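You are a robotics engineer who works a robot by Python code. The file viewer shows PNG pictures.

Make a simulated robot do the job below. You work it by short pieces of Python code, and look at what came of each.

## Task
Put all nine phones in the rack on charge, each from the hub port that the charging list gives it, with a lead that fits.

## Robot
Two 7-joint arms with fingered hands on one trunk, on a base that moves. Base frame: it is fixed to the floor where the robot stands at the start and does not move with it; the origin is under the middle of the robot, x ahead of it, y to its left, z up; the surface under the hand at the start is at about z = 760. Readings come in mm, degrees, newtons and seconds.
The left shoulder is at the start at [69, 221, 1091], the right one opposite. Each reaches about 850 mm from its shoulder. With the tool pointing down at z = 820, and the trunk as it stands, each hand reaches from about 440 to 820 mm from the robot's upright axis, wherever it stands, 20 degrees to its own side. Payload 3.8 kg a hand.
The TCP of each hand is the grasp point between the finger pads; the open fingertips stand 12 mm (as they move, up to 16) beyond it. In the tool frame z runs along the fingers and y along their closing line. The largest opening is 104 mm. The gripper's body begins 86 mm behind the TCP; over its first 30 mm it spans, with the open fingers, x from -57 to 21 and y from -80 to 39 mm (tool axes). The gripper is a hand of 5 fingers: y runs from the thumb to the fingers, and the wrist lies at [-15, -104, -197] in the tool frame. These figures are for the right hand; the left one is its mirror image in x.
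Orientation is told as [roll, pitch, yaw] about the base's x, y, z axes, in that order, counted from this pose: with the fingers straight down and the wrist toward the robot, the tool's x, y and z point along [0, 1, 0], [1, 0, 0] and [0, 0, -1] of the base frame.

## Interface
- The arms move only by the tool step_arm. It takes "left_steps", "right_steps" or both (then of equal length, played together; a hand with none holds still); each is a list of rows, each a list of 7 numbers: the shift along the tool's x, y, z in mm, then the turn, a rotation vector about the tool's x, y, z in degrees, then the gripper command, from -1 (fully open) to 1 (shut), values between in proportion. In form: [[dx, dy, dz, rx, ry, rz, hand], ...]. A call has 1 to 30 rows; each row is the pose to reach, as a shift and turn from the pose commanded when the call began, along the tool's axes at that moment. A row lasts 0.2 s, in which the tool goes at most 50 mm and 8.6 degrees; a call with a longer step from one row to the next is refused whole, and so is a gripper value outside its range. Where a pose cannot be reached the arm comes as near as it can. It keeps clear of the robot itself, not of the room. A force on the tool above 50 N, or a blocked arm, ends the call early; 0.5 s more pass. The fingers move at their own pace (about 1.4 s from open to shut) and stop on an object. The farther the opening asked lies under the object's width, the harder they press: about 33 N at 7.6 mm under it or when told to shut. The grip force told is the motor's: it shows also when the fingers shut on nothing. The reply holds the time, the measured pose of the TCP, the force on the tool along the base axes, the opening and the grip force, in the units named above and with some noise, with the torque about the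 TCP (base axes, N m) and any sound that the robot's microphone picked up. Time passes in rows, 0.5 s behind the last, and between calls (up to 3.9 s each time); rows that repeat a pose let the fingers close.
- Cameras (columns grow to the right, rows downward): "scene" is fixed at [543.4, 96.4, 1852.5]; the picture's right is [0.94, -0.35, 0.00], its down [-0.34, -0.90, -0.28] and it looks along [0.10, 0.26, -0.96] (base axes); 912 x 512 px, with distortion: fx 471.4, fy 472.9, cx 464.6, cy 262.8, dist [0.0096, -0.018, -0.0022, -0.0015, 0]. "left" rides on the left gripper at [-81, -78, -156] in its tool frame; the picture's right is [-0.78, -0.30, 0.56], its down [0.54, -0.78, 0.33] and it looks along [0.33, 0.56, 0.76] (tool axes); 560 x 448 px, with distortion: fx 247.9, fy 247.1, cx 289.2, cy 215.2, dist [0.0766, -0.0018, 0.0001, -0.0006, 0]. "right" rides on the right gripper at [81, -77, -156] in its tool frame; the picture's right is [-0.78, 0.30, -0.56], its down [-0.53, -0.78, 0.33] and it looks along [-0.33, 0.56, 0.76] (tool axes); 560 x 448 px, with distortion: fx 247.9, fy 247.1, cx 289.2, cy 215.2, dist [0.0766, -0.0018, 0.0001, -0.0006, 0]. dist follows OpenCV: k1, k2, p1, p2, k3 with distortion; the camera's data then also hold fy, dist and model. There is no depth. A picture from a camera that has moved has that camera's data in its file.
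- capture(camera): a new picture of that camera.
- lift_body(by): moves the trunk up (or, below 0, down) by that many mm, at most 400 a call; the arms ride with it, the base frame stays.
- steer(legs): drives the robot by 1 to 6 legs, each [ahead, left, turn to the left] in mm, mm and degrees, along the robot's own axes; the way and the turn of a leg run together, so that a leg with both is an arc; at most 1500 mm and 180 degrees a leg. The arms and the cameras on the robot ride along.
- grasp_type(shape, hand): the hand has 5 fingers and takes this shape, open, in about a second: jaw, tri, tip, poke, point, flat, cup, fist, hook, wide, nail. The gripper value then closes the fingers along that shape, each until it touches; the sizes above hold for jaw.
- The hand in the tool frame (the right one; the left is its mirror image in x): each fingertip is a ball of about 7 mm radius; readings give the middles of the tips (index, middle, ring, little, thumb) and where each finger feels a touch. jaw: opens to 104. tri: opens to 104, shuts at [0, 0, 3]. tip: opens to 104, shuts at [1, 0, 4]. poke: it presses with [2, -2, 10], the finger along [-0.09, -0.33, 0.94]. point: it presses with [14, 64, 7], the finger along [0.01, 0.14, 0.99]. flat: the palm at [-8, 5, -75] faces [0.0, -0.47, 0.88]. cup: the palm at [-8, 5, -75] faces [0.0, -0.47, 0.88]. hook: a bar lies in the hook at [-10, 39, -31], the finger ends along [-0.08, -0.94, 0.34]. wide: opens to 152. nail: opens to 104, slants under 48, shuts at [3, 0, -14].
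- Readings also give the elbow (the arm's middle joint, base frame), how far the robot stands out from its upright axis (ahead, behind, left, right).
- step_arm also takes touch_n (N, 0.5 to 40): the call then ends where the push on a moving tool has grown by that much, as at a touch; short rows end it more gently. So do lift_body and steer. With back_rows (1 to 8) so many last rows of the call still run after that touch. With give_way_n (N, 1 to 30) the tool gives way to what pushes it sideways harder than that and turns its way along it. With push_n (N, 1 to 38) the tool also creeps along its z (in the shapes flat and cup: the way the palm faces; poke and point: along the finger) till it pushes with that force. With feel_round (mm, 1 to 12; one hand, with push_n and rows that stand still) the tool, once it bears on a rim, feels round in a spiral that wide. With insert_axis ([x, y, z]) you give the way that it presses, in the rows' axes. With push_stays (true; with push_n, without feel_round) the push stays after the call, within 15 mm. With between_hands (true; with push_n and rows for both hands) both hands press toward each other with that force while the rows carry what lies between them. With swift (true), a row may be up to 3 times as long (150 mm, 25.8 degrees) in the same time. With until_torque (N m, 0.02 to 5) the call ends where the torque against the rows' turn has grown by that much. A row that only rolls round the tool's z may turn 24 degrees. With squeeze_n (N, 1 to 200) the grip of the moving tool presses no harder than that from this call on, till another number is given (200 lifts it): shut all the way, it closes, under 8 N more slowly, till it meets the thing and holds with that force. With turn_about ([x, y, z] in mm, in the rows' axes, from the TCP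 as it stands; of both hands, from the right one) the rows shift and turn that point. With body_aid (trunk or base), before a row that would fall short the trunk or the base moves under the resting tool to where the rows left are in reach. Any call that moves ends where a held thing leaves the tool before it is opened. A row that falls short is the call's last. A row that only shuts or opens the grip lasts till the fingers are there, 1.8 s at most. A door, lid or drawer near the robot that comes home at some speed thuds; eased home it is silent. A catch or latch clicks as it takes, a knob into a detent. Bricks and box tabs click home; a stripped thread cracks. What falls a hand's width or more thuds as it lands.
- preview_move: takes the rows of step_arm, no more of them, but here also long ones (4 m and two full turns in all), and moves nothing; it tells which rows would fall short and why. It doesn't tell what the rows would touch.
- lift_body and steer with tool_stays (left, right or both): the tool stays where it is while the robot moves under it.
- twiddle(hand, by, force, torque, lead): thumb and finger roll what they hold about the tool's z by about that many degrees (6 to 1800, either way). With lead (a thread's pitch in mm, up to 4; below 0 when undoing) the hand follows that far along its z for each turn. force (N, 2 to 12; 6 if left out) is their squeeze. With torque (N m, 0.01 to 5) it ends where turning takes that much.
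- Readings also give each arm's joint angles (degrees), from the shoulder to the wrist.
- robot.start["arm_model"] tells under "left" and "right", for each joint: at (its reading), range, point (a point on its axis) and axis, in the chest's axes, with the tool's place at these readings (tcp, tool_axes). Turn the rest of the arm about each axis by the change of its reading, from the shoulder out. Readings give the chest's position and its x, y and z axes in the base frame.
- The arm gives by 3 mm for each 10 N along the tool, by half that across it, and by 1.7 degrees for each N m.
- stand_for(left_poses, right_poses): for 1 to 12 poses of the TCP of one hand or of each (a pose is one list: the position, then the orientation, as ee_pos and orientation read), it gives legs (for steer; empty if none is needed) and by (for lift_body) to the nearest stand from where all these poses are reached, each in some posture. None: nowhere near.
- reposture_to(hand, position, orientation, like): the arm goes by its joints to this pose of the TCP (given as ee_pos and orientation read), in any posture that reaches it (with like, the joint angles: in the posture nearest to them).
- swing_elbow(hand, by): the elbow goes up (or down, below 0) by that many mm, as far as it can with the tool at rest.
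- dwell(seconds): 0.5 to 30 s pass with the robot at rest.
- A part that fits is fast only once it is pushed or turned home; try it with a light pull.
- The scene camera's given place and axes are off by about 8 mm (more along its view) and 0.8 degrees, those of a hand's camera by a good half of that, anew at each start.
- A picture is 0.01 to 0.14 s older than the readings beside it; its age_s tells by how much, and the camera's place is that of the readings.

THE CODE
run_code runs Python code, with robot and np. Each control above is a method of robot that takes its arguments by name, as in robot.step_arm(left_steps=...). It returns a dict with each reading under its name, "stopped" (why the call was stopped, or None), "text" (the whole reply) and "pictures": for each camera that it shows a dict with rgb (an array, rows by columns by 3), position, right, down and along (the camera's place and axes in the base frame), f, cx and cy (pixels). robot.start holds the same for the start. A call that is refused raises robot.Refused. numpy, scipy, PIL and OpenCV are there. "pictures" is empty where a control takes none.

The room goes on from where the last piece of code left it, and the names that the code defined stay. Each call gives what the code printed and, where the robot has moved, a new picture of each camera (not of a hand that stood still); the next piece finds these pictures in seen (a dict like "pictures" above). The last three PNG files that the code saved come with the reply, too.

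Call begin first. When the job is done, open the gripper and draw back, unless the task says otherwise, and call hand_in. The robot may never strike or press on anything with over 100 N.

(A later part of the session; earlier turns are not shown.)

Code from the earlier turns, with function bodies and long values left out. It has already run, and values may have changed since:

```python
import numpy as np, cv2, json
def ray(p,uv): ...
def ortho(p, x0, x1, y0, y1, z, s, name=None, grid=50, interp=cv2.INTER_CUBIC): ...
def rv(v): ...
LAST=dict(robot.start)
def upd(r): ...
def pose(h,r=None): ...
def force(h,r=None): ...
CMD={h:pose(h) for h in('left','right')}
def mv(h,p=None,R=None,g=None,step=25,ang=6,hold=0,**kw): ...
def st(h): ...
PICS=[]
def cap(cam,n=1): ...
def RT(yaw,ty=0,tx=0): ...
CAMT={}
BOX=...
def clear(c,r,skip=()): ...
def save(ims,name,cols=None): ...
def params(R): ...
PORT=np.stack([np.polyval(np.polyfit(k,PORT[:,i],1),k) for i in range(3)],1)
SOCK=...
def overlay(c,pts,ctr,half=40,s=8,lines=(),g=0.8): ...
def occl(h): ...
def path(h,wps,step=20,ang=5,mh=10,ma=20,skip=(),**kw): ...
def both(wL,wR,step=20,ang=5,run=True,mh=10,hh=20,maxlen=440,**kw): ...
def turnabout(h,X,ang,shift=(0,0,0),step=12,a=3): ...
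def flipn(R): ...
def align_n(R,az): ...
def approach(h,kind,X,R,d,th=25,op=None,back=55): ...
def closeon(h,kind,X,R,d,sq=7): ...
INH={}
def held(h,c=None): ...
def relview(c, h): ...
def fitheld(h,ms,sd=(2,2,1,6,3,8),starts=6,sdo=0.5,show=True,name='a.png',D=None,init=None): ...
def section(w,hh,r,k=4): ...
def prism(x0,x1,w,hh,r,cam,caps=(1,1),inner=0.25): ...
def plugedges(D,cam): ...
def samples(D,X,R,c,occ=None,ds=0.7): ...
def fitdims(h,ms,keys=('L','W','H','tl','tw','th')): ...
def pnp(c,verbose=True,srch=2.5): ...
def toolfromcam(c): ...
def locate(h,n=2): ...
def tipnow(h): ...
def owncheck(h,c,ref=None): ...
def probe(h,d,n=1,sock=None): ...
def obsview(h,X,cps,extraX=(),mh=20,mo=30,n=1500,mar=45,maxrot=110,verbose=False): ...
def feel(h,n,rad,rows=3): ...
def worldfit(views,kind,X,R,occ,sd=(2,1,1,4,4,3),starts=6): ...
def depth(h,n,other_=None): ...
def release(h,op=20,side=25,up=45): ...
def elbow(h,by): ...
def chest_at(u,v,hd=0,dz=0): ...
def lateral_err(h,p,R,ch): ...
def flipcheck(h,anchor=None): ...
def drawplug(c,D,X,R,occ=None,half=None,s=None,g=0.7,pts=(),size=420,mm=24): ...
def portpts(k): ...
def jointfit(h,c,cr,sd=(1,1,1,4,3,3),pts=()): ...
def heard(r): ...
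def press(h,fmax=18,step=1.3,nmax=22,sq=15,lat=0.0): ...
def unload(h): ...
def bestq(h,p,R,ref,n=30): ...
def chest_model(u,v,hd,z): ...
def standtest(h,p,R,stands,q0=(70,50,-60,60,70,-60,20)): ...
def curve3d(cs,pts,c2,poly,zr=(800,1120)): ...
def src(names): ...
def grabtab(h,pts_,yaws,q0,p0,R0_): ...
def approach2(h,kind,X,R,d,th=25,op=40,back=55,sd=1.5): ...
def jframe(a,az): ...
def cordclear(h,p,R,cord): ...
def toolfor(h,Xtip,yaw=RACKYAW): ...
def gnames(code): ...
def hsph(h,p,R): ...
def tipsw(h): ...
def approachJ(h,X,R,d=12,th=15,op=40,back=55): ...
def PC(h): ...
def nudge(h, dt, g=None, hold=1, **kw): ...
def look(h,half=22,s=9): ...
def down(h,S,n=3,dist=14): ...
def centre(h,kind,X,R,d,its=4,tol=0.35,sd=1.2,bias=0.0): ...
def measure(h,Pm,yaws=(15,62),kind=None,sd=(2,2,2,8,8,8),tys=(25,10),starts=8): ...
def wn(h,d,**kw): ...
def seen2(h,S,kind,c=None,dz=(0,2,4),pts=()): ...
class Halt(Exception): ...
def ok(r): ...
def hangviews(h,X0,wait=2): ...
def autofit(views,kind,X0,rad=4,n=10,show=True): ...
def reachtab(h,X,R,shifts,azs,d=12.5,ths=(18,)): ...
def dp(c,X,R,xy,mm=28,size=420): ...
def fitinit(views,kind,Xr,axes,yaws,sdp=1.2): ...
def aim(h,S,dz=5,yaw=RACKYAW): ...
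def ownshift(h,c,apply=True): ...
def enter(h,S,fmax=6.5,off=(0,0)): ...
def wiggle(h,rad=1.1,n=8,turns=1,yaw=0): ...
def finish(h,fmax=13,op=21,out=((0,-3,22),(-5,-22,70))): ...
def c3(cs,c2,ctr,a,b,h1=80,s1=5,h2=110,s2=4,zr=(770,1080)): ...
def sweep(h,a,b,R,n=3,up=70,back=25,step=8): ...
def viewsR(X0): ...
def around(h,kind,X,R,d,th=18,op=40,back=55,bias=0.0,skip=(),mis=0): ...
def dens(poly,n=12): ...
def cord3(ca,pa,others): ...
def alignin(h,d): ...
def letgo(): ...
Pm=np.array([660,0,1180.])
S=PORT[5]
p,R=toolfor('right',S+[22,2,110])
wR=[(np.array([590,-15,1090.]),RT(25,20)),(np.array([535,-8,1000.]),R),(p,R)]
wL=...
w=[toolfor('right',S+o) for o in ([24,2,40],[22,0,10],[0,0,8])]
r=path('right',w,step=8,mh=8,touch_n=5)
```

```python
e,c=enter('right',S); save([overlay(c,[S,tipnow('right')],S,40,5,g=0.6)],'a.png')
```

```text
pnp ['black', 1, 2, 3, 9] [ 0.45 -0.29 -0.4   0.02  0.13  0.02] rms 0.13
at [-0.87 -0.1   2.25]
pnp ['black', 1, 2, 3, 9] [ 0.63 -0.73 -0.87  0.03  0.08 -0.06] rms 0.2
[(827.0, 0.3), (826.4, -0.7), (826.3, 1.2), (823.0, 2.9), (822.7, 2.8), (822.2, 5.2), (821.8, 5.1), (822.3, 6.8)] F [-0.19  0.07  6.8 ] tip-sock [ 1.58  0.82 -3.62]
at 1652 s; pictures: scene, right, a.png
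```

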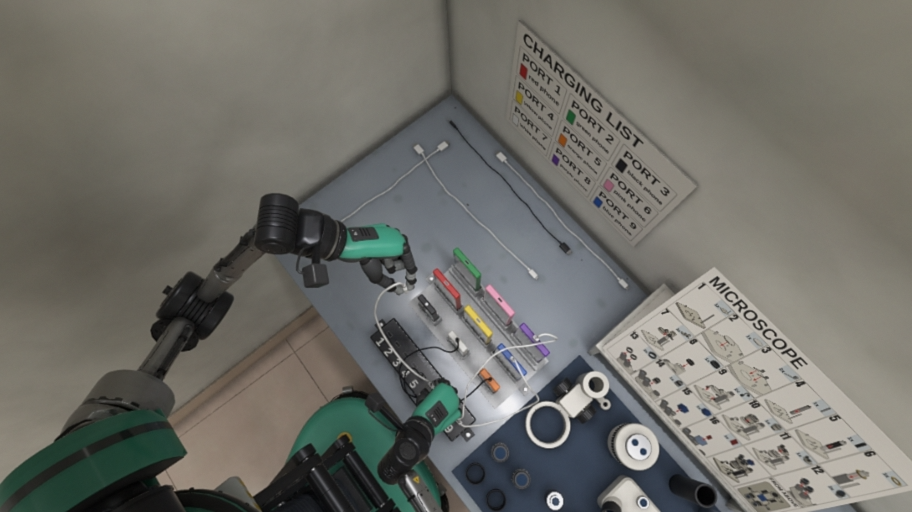

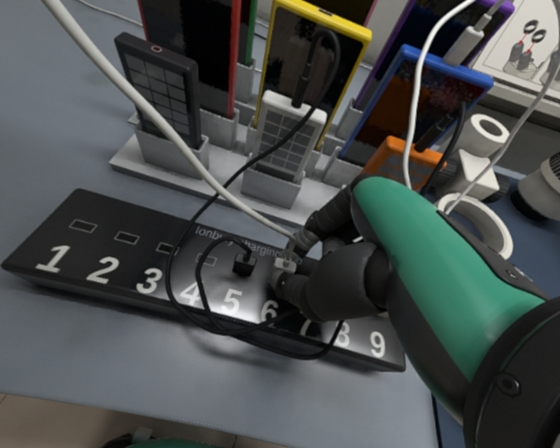

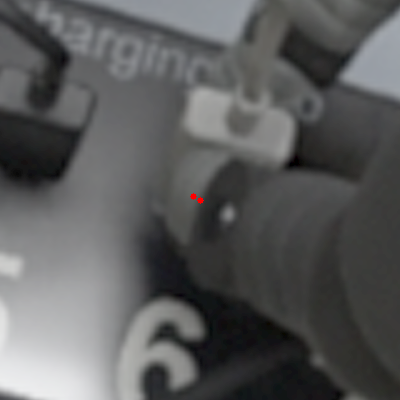

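```python
wn('right',[-0.7,-0.3,0],hold=1)
sn=press('right',fmax=15,sq=15,step=1.5); c=locate('right'); print(tipnow('right')-S); save([overlay(c,[S,tipnow('right')],S,40,5,g=0.6)],'a.png')
```

```text
[(819.5, 6.4), (818.7, 8.5), (819.4, 10.8), (816.5, 8.0), (814.5, 8.2, 'heard: snap')] F [-0.16 -0.15  8.2 ] tips [2.6, 7.2, 3.5] [0.1, -9.7, 1.9] None
pnp ['black', 1, 2, 3, 9] [ 0.35  0.13 -0.42  0.05  0.11 -0.02] rms 0.14
[ 1.18  1.24 -9.55]
at 1656 s; pictures: scene, right, a.png
```

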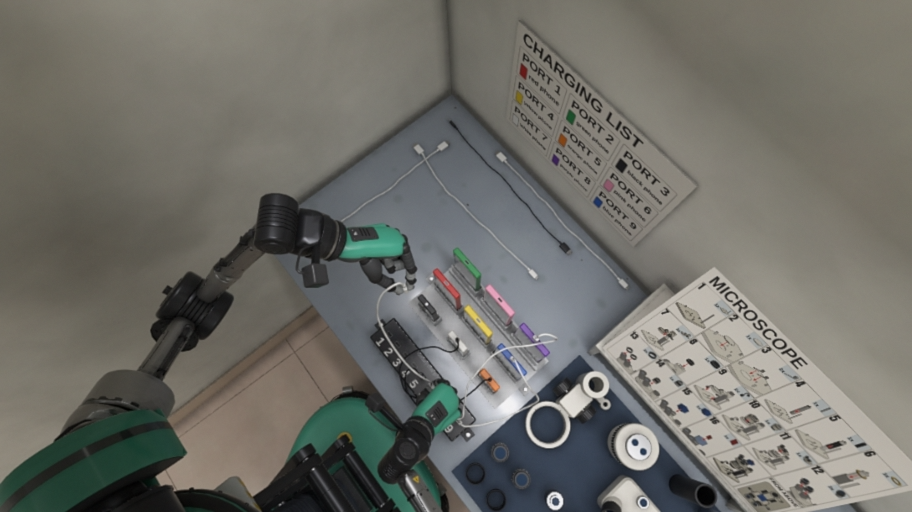

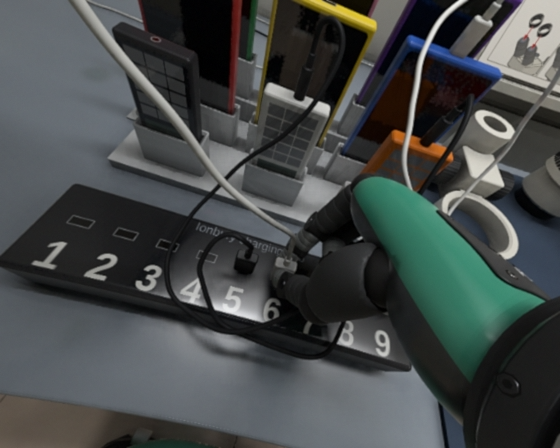

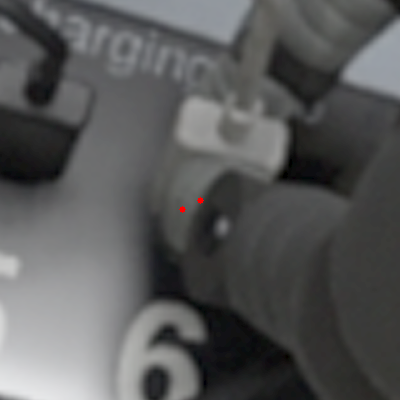

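```python
r=finish('right',fmax=11,out=((0,-2,22),(-3,-12,60),(-5,-25,120))); BOX['p6']=([502,-15,760],[512,1,828]); st('right'); st('left')
c=cap('right',2); save([overlay(c,[],S+[0,0,15],60,4,g=0.6)],'b.png')
Pm=np.array([640,50,1110.])
if not r['stopped']:
    ok(path('right',[(np.array([520,-100,1030.]),RT(10,15,-15)),(np.array([620,-110,1100.]),RT(20,0,-45)),(Pm+[61,-110,-25],RT(20,0,-60))],step=20,ang=6))
    measure('left',Pm,sd=(2,2,2,8,8,12)); st('left')
```

```text
last push [-0.81 -1.09 13.6 ]
F [ 1.15  0.54 -0.8 ]
retreat None [-0.13 -0.38 -0.5 ]
right p [505.59 -35.62 935.9 ] F [-0.13 -0.38 -0.5 ] gap 20.9 gf 0.0 tips [0.5, 18.2, 3.2] [-0.2, -17.6, 2.5] q [77, 38, -91, 127, 32, -76, 106] elb [ 360. -434. 1130.]
left p [ 581.93  121.55 1110.6 ] F [-0.53 -0.87  1.5 ] gap 2.7 gf 7.5 tips [-1.6, 7.9, 4.0] [1.0, -8.1, 1.4] q [42, 40, -7, 114, 68, -92, 35] elb [ 288.  346. 1040.]
fits [(-715, [7.4, 0.6, 22.3]), (-688, [10.0, -0.3, 20.6]), (-626, [-7.0, -6.5, 18.4])] delta [0.99 0.39 1.81 7.72 0.66 3.28] offs [ 0.49 -0.66 -0.18  0.17  0.82  0.21]
tip [ 7.39  0.58 22.28] axis [ 0.41 -0.01  0.91] n [-0.11  0.99  0.06] pinch [-14.6    0.94  -1.08]
left p [ 641.39   51.18 1109.9 ] F [-0.26 -0.12  0.1 ] gap 2.7 gf 7.1 tips [-1.6, 7.9, 4.0] [1.0, -8.1, 1.4] q [70, 24, -29, 79, 76, -100, -20] elb [ 386.  268. 1115.]
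at 1672 s; pictures: scene, right, left, b.png, a.png
```

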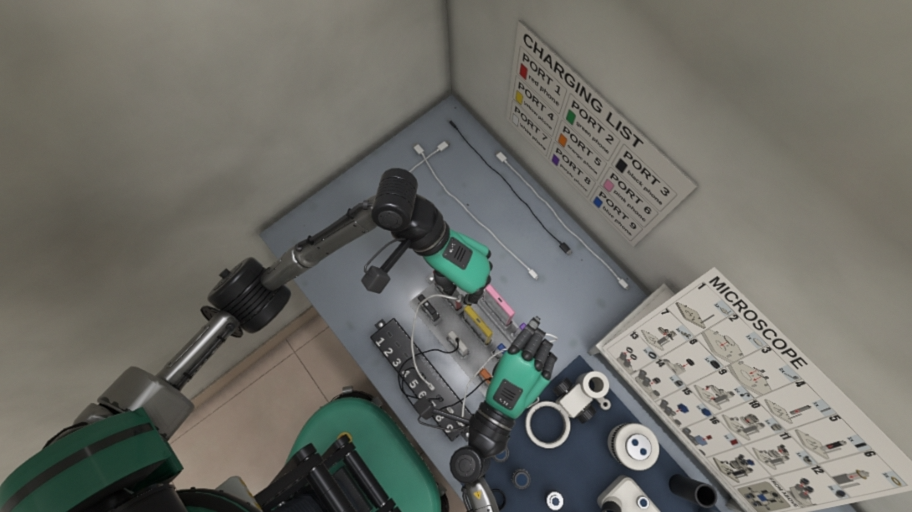

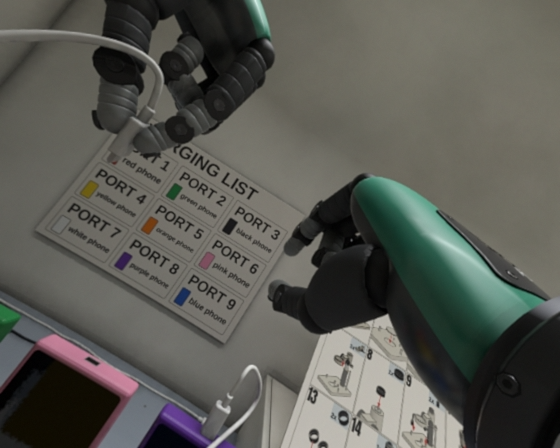

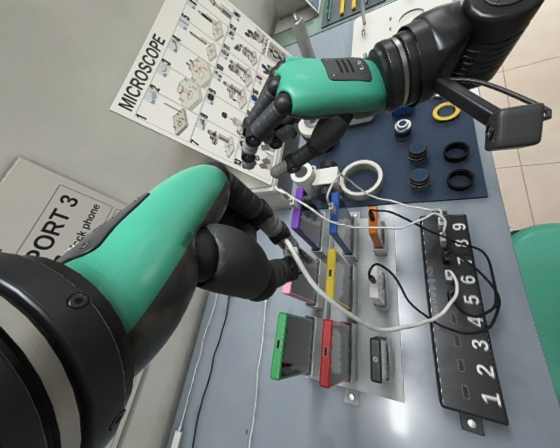

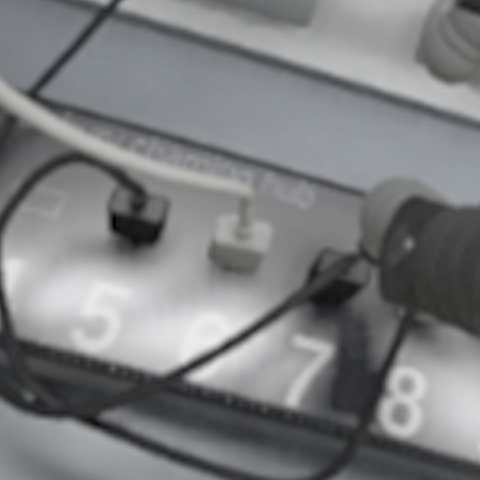

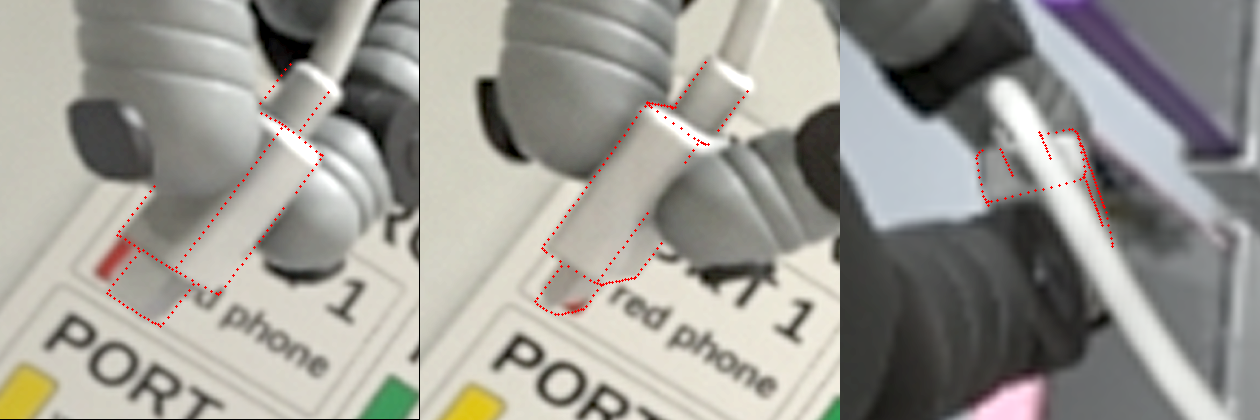

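```python
ok(path('right',[(np.array([600,-330,1130.]),RT(45,10,-10))],step=22,ang=6))
S=SOCK['pink']; p,R=toolfor('left',S+[0,0,60]); print(p,params(R))
ok(path('left',[(np.array([680,-30,1100.]),RT(-30,-20)),(np.array([715,-95,1075.]),R)],step=14,ang=5,touch_n=6)); upd(robot.dwell(seconds=2)); st('left')
c1=cap('scene')
ok(path('left',[(np.array([716,-40,1055.]),R),(p,R)],step=10,ang=5,touch_n=6)); st('left')
save([overlay(c1,[],np.array([600,0,900.]),110,3,g=0.7)],'a.png')
```

```text
[ 715.3    26.32 1035.34] [  7.26 -24.35  -0.8 ]
left p [ 714.04  -93.9  1075.1 ] F [-0.28  0.42 -0.3 ] gap 2.7 gf 7.1 tips [-1.6, 7.9, 4.0] [1.0, -8.1, 1.4] q [67, 10, -43, 83, 31, -82, 61] elb [ 391.  191. 1089.]
left p [ 715.57   26.96 1035.4 ] F [-0.3   0.64  0.2 ] gap 2.7 gf 7.3 tips [-1.6, 7.9, 4.0] [1.0, -8.1, 1.4] q [57, 26, -36, 92, 39, -78, 53] elb [ 358.  272. 1060.]
at 1690 s; pictures: scene, right, left, a.png
```

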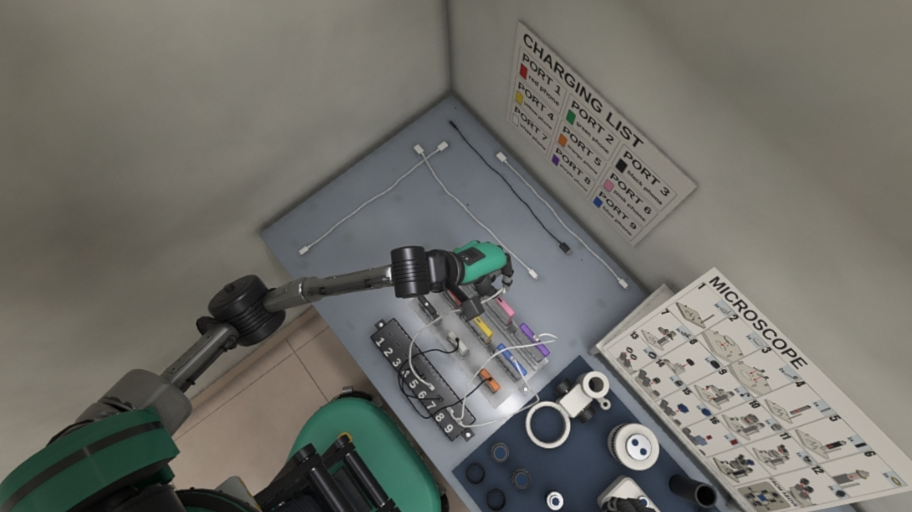

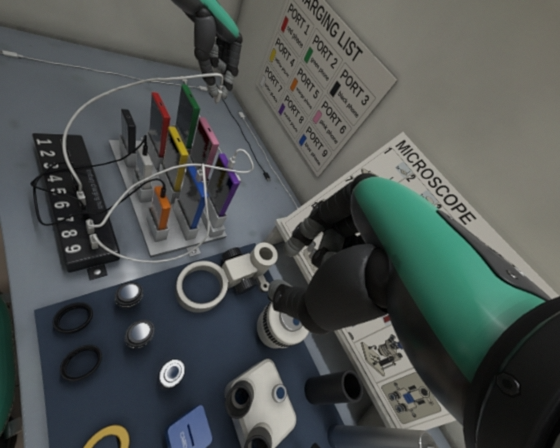

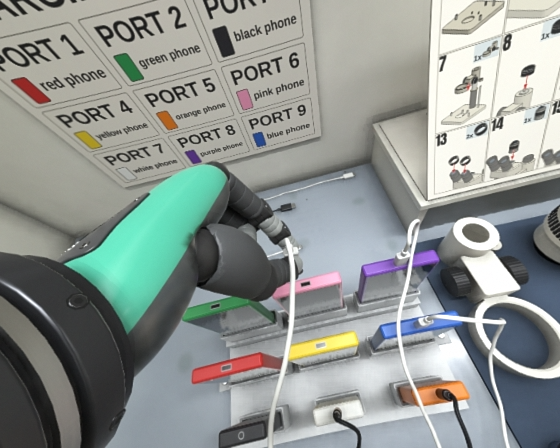

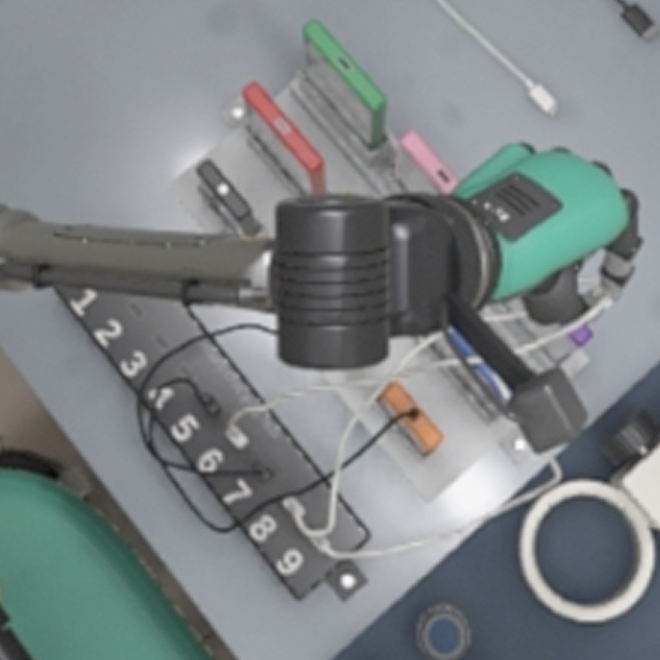

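```python
r=path('left',[toolfor('left',S+[0,0,12])],step=8,mh=8,touch_n=5); print(r and r['stopped']); st('left')
c=aim('left',S); ims=ownshift('left',c)
save(ims+[overlay(c,[S,tipnow('left')],S,40,5,g=0.6)],'a.png')
```

```text
None
left p [713.73  25.07 987.7 ] F [ 0.11 -0.89 -0.5 ] gap 2.7 gf 7.0 tips [-1.6, 7.9, 4.0] [1.0, -8.1, 1.4] q [52, 26, -37, 92, 36, -72, 53] elb [ 338.  275. 1041.]
pnp ['red', 'yellow'] [-0.4   0.21 -0.02  0.02  0.01 -0.  ] rms 0.01
tip-sock [-1.28 -0.5   4.5 ]
own view: ref [-0.   -0.14 -0.37  0.26  0.    0.55] now [ 0.    0.23 -0.22  0.45  0.   -0.31]
at 1693 s; pictures: scene, left, a.png
```

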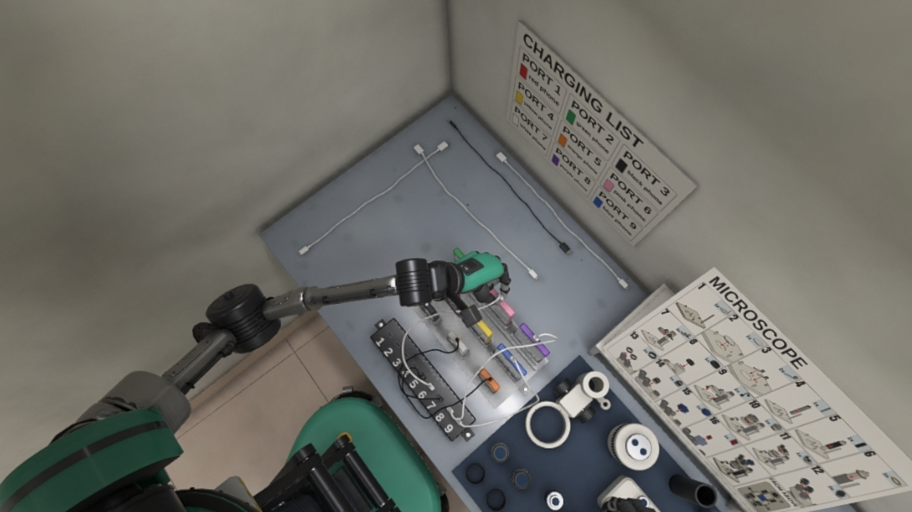

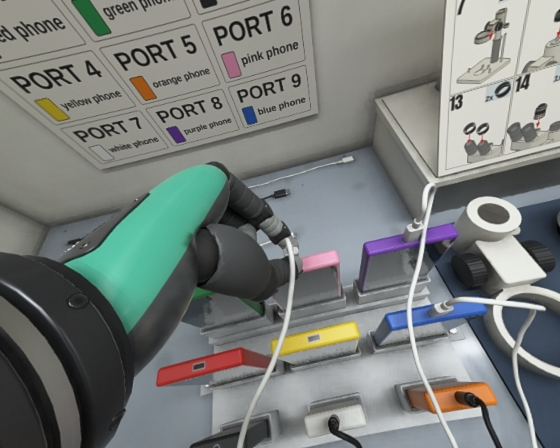

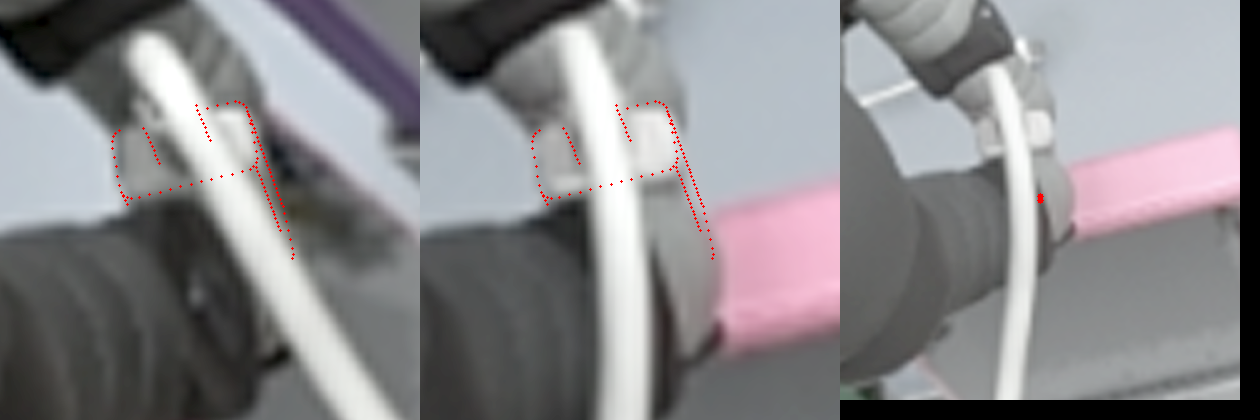

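```python
e,c=enter('left',S,fmax=6); save([overlay(c,[S,tipnow('left')],S,40,5,g=0.6)],'a.png')
```

```text
pnp ['red', 'yellow'] [-0.02  0.53 -0.33  0.01  0.01 -0.  ] rms 0.05
at [ 0.39 -0.46  3.17]
pnp ['red', 'yellow'] [-0.15  0.5   0.28  0.01  0.02 -0.03] rms 0.04
[(978.0, -0.7), (976.0, -0.2), (974.3, 1.1), (974.8, 0.5), (974.9, 3.0), (974.3, 4.1), (973.1, 4.7), (972.7, 6.3)] F [ 0.52 -0.61  6.3 ] tip-sock [ 0.68  0.18 -2.42]
at 1700 s; pictures: scene, left, a.png
```

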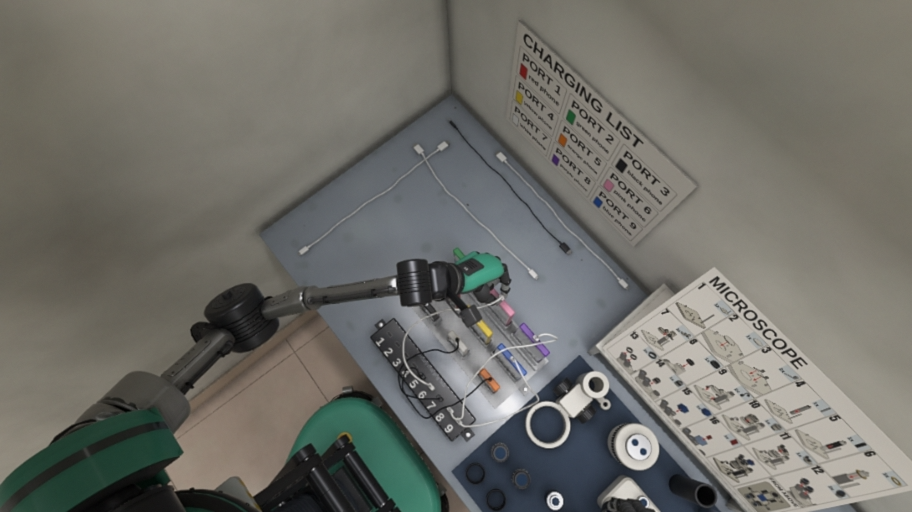

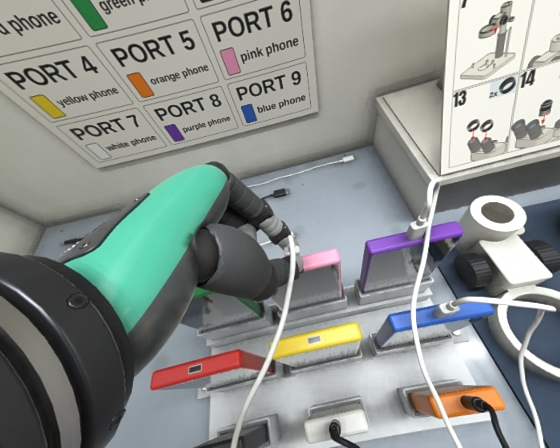

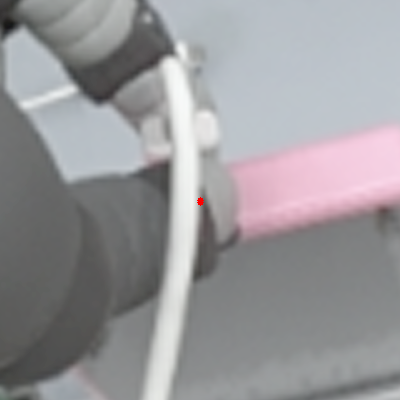

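```python
sn=press('left',fmax=14,sq=15,step=1.5); c=locate('left'); print(tipnow('left')-S); save([overlay(c,[S,tipnow('left')],S,40,5,g=0.6)],'a.png')
```

```text
[(972.1, 7.9), (971.7, 8.9), (970.9, 10.9), (971.0, 11.9), (970.7, 13.1), (970.4, 14.4)] F [-1.03 -3.46 14.4 ] tips [-4.0, 6.5, 4.7] [0.5, -8.0, 3.2] None
pnp ['red', 'yellow'] [-0.11 -0.13 -0.49  0.   -0.03 -0.01] rms 0.05
[ 0.69 -2.72 -6.05]
at 1704 s; pictures: scene, left, a.png
```

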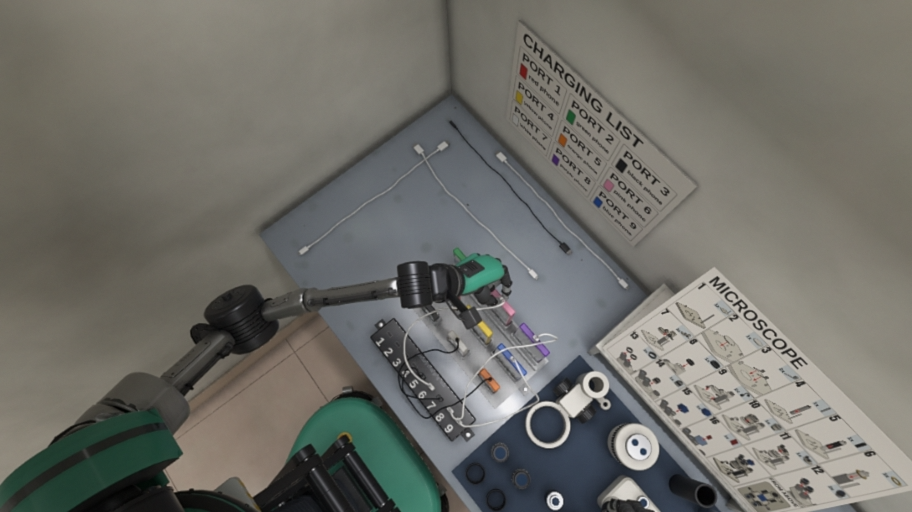

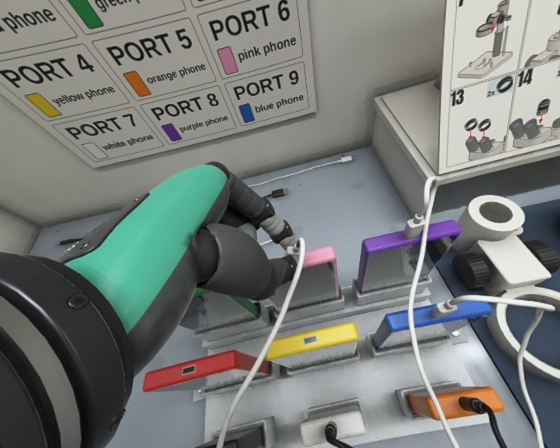

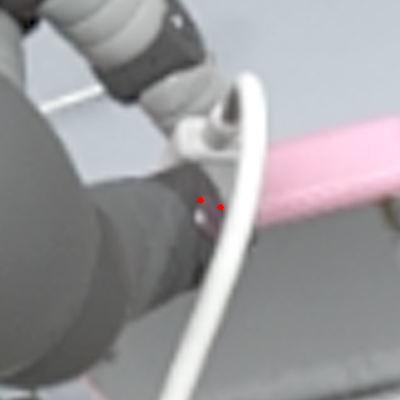

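```python
for i in range(6):
    if force('left')[2]<2.5: break
    wn('left',[0,0,1.6],hold=1)
mv('left',g=1,hold=1,squeeze_n=8); st('left')
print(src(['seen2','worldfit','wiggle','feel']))
cps=[S+[-150,-60,70],S+[-130,-100,70],S+[-110,-130,80],S+[-160,-30,60]]
res=obsview('right',S+[0,0,8],cps,n=1200,verbose=True)
for a,p,R,q in res[:6]: print(round(a),p.round(),params(R).round(),(p+R@CAMT['right'][0]).round(),np.round(q))
```

```text
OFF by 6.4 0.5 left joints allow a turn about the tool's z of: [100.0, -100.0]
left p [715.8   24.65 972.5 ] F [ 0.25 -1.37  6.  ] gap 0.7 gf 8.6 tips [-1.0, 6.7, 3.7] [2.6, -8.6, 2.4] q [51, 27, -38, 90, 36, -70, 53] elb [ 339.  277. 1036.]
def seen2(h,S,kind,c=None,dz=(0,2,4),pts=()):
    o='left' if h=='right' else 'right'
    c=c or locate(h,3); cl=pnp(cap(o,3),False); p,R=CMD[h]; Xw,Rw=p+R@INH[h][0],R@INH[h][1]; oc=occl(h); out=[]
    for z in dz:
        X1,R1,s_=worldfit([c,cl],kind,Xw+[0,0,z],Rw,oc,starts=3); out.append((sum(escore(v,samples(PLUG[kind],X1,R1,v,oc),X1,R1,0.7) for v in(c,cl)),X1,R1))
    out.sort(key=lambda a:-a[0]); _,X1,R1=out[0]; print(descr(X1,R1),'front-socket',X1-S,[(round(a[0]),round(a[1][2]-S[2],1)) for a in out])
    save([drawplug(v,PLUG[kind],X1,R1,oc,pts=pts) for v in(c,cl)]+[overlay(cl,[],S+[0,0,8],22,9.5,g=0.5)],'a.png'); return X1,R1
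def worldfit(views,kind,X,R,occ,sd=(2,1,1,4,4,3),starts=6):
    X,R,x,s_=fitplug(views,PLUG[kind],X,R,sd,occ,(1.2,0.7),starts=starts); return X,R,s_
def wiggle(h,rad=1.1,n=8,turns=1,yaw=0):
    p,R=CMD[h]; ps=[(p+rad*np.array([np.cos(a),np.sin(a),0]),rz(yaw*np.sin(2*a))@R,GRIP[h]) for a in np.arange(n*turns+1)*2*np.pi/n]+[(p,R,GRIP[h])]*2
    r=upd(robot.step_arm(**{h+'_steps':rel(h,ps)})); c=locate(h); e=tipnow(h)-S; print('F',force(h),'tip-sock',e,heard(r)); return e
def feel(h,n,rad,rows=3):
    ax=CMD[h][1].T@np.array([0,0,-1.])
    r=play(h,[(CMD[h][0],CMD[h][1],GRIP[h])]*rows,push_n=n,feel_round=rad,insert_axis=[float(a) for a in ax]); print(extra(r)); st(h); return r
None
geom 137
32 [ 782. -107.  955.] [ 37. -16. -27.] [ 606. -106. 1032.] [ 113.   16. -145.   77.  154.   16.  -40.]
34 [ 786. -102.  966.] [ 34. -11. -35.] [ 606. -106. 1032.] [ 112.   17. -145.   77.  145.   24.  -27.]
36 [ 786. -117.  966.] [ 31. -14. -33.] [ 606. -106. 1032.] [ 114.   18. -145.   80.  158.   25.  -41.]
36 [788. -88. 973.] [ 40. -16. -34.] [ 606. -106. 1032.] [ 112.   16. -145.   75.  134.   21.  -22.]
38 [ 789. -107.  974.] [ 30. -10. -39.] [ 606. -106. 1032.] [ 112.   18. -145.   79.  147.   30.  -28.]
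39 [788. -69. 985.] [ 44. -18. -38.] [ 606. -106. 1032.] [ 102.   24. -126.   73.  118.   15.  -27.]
at 1708 s; pictures: scene, left
```

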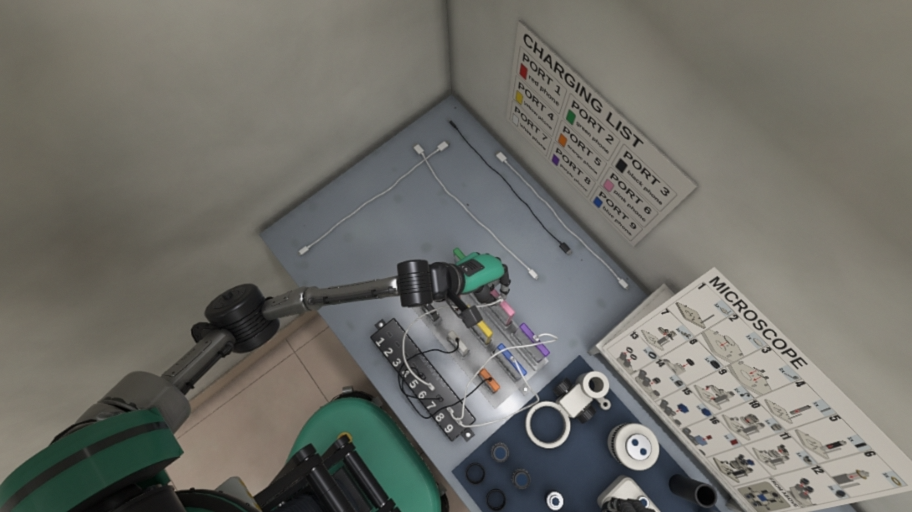

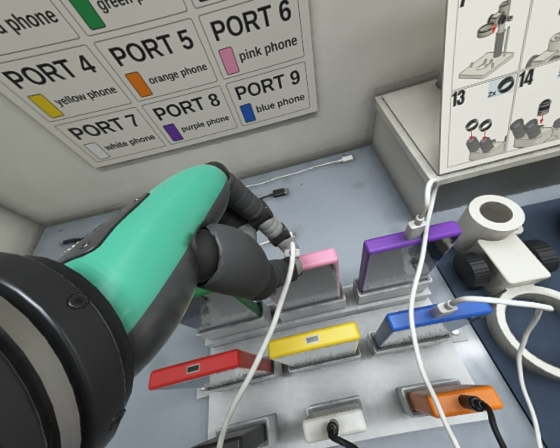

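```python
log=[]
for i in range(8):
    wn('left',[0,0,1.6],hold=1); log.append((round(pose('left')[0][2],1),force('left').round(1).tolist()))
print(log); CMD['left']=pose('left'); c=cap('left',3); ims=ownshift('left',c); save(ims,'b.png')
Pm=np.array([640,50,1110.])
ok(path('left',[(CMD['left'][0]+[-5,5,50],CMD['left'][1]),(Pm,RT(-15,-25))],step=12,ang=5))
ok(path('right',[(np.array([640,-180,1110.]),RT(30,5,-40)),(Pm+[61,-110,-25],RT(20,0,-60))],step=20,ang=6))
old=INH['left']; measure('left',Pm,sd=(2,2,2,8,8,15),starts=10); st('left')
```

```text
[(np.float64(973.3), [-0.4, -1.7, 2.7]), (np.float64(973.7), [0.2, -0.7, 2.0]), (np.float64(974.5), [-1.0, -1.2, 0.4]), (np.float64(975.6), [-0.8, 0.3, 0.4]), (np.float64(978.1), [-0.2, -0.3, 0.0]), (np.float64(979.1), [0.2, 0.2, -0.5]), (np.float64(980.6), [0.5, -0.3, 0.1]), (np.float64(981.2), [-0.7, 0.7, 0.0])]
own view: ref [-0.   -0.15 -0.38  0.21  0.    0.9 ] now [-0.    0.71 -0.32 -0.73  0.    0.15]
fits [(-661, [10.9, 0.5, 20.4]), (-660, [11.0, 0.5, 20.4]), (-660, [11.1, 0.6, 20.3])] delta [ 0.05  0.86 -2.1   1.66 -4.31  9.27] offs [ 0.02 -0.23 -0.    0.12  0.19  0.19]
tip [10.9   0.47 20.41] axis [0.54 0.08 0.84] n [-0.17  0.99  0.01] pinch [-13.71   1.     0.13]
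left p [ 640.05   49.22 1109.7 ] F [-0.34  0.55 -0.2 ] gap 0.2 gf 8.1 tips [-1.0, 6.7, 3.7] [2.6, -8.6, 2.4] q [72, 26, -33, 78, 80, -97, -19] elb [ 383.  278. 1121.]
at 1723 s; pictures: scene, right, left, b.png, a.png
```

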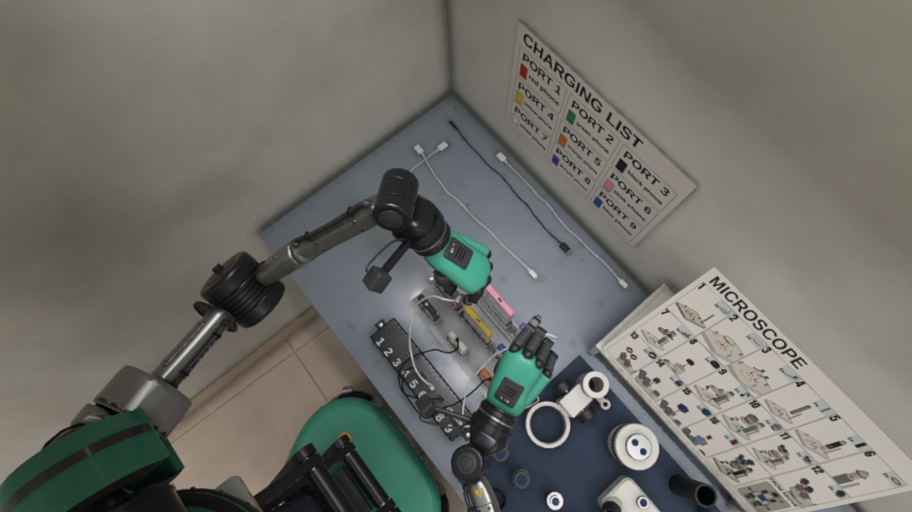

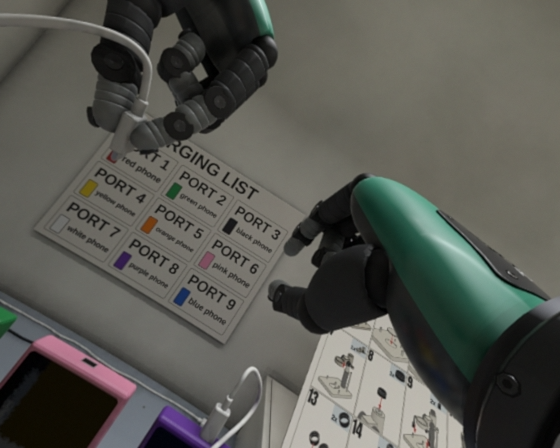

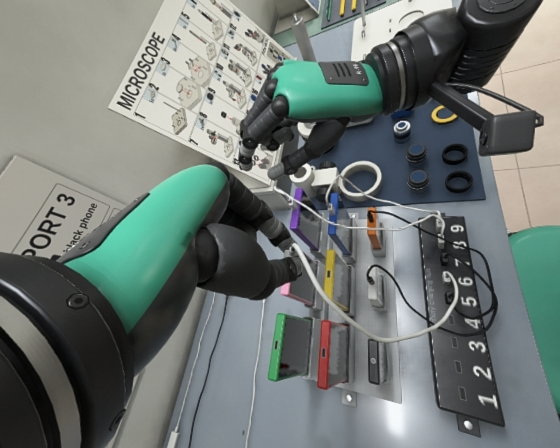

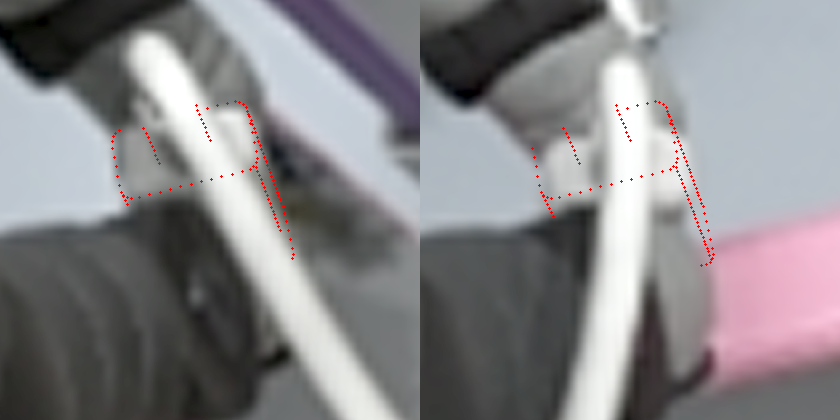

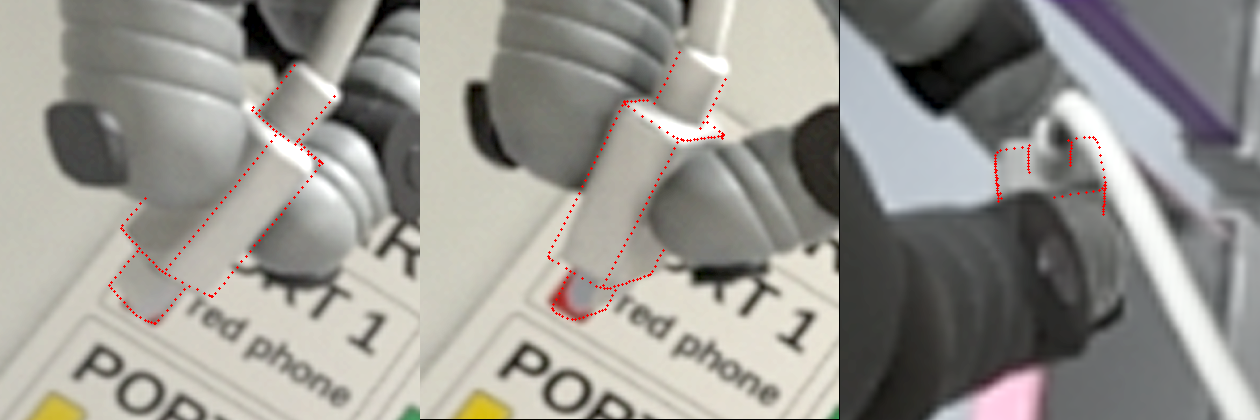

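```python
c=REFC=cap('scene',2)
cl=[p_ for p_ in PICS if p_.get('cam')=='left'][-1]
pk=[p_ for p_ in PICS if p_.get('cam')=='right'][-1]; pk=pnp(dict(pk))
ortho(pk,690,745,-30,80,952,8,'b.png',grid=10)
keep=CMD['left']; CMD['left']=toolfor('left',S+[0,0,3]); Xi,Ri,k=INH['left']
CMD['left']=(S+[0,2,27],RT(8,-16))
BOX['cords']=([500,-130,760],[760,-20,1000])
cps=[S+np.array(d) for d in ([0,-190,80],[-40,-190,80],[-90,-170,80],[-140,-140,80],[-190,-90,70],[-210,-20,70],[30,-170,100],[-20,-150,90])]
out=[]
for cp in cps:
    res=obsview('right',S+[0,0,5],[cp],n=1500,mh=12,mo=30)
    for a,p,R,q in res[:2]: print(cp.round(),round(a),p.round(),params(R).round(),np.round(q)); out.append((p,R,q))
CMD['left']=keep; del BOX['cords']
```

```text
pnp: too few ['pink']
[ 716. -166. 1032.] 93 [ 820.   -6. 1054.] [112. -67. -13.] [ 82.  -1. -48.  17. -59.  62.  25.]
[ 716. -166. 1032.] 104 [ 815.   -6. 1067.] [157. -75.  36.] [ 106.    8. -136.   46. -138.  -41.  165.]
[ 676. -166. 1032.] 42 [ 842.  -70. 1019.] [ 58. -19. -50.] [ 72.   5. -35.  23. -57.  49.  69.]
[ 676. -166. 1032.] 44 [850. -93. 996.] [ 56. -23. -39.] [ 75.  14. -62.  35. -49.  34.  80.]
at 1723 s; pictures: b.png
```

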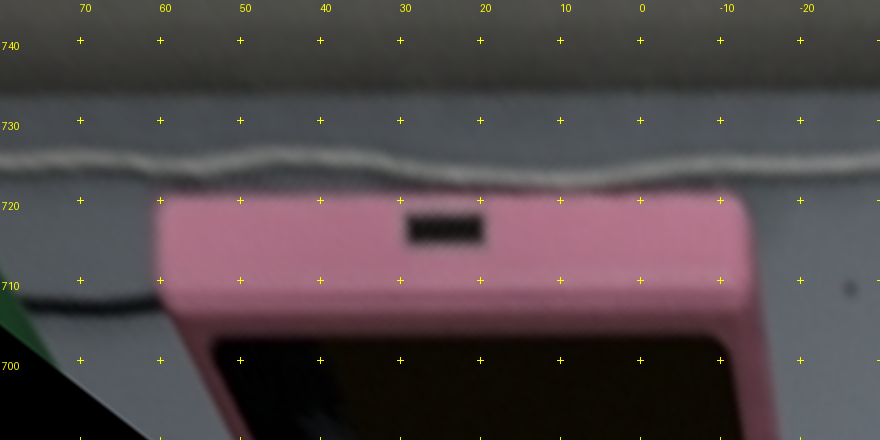

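```python
def pivoted(h,lean):
    X,R,k=INH[h]; t=(np.array(LAST[h+'_fingertips'][0])+np.array(LAST[h+'_fingertips'][4]))/2
    sg=1 if h=='left' else -1; cur=np.degrees(np.arctan2(sg*R[0,0],R[2,0])); Q=rv(R[:,2]*np.sign(R[1,2])*sg*(lean-cur))
    return (t+Q@(X-t),Q@R,k)
cur=INH['left']; new=pivoted('left',16); print(cur[1][:,0],new[1][:,0])
INH['left']=new; pf,Rf=toolfor('left',np.array([716.5,-17.0,946.5])); INH['left']=cur; print(pf,params(Rf))
ok(path('right',[(np.array([600,-330,1130.]),RT(45,10,-10))],step=22,ang=6))
ok(path('left',[(pf+[0,-11,60],Rf),(pf+[0,-11,12],Rf)],step=12,mh=8,touch_n=5)); c=locate('left',3)
mv('left',pf+[0,-11,0],Rf,step=3,hold=1,squeeze_n=6); c=locate('left',2); print('tip',tipnow('left'),force('left'))
save([overlay(c,[tipnow('left')],tipnow('left'),40,5,g=0.6)],'a.png')
```

```text
[0.54 0.08 0.84] [0.28 0.04 0.96]
[717.66 -15.74 969.72] [ 10.59 -16.17   2.21]
pnp: too few ['red']
pnp: too few ['red']
tip [716.3  -21.26 946.07] [-0.28  0.42 -0.8 ]
at 1735 s; pictures: scene, right, left, a.png
```

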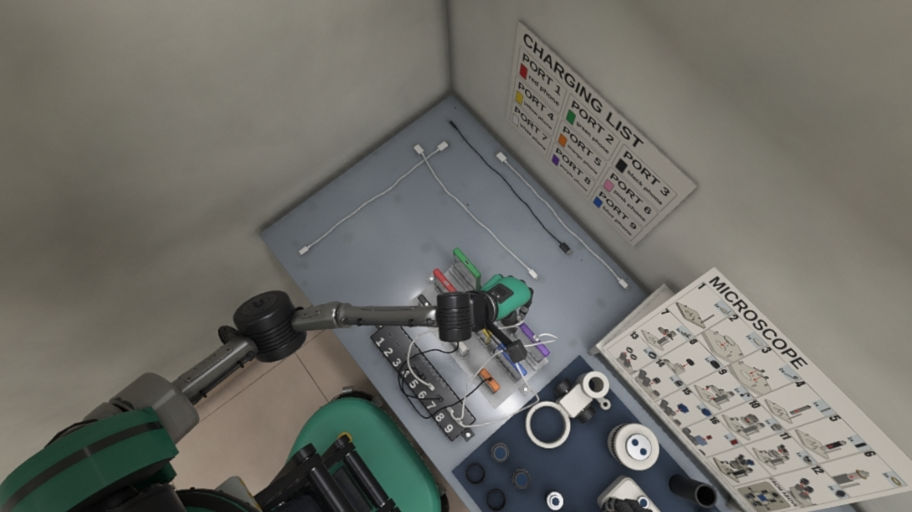

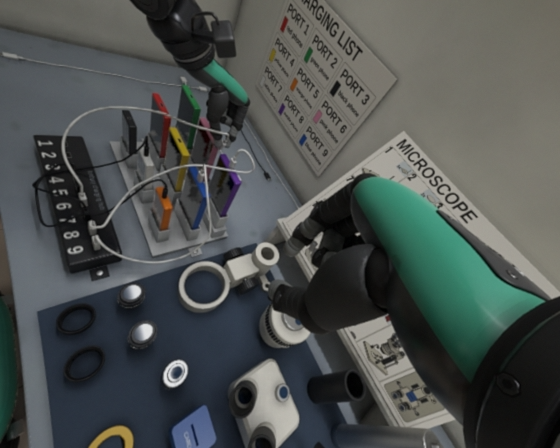

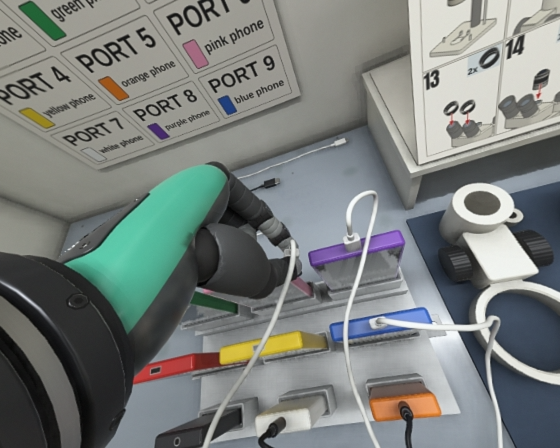

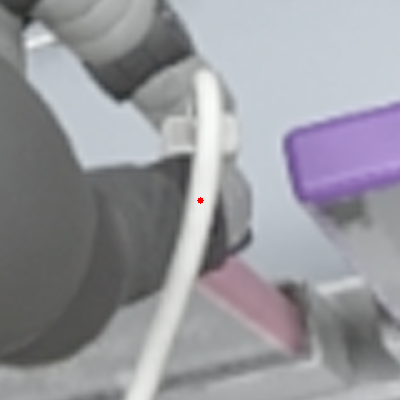

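```python
log=[]
for i in range(8):
    wn('left',[0,1.45,0],hold=1); F=force('left'); log.append((round(float(pose('left')[0][1]),1),F.round(1).tolist()))
    if abs(F[1])>3.5 or F[2]>4: break
print(log); c=cap('left',2); st('left')
wn('left',[0,-4,0],hold=1); wn('left',[0,0,15],hold=1); mv('left',g=1,hold=1,squeeze_n=8); c2=cap('left',2)
save([overlay(c_,[],c_['position']+100*ray(c_,(290,255))[0],25,8,g=0.6) for c_ in (c,c2)],'b.png')
INH['left']=new
ok(path('left',[(CMD['left'][0]+[-5,5,50],CMD['left'][1]),(Pm,RT(-15,-25))],step=12,ang=5))
ok(path('right',[(np.array([640,-180,1110.]),RT(30,5,-40)),(Pm+[61,-110,-25],RT(20,0,-60))],step=20,ang=6))
measure('left',Pm,yaws=(0,35,70),tys=(25,20,10),sd=(2,2,2,8,8,15),starts=10); st('left')
```

```text
[(-24.9, [0.8, 0.4, -0.1]), (-22.6, [0.8, 0.2, -0.5]), (-23.1, [0.8, -1.0, -1.4]), (-20.6, [-0.3, -0.9, -0.4]), (-18.5, [0.7, -1.3, -0.1]), (-16.8, [-0.5, -1.6, 0.3]), (-16.5, [0.3, -2.4, 1.3]), (-13.7, [0.3, -2.8, 1.5])]
left p [717.9 -13.7 969.3] F [ 0.29 -2.76  1.5 ] gap 0.0 gf 6.1 tips [-1.3, 8.4, 4.2] [0.9, -9.4, 3.2] q [59, 18, -45, 83, 30, -79, 57] elb [ 367.  234. 1058.]
fits [(-977, [8.6, 0.5, 21.1]), (-961, [9.5, 0.8, 20.6]), (-958, [10.4, 0.6, 20.0])] delta [-0.15 -0.4   1.01  1.36  1.74 11.82] offs [ 0.27 -0.43  0.   -0.13  0.03  0.4  -0.03  0.72 -0.18]
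tip [ 8.58  0.54 21.1 ] axis [0.47 0.04 0.88] n [-0.18  0.98  0.05] pinch [-13.37   1.44  -1.07]
left p [ 639.76   50.18 1109.5 ] F [0.13 0.38 0.9 ] gap 0.2 gf 8.2 tips [-0.2, 6.5, 3.3] [1.6, -8.7, 2.6] q [73, 24, -32, 73, 82, -100, -28] elb [ 389.  265. 1130.]
at 1755 s; pictures: scene, right, left, b.png, a.png
```

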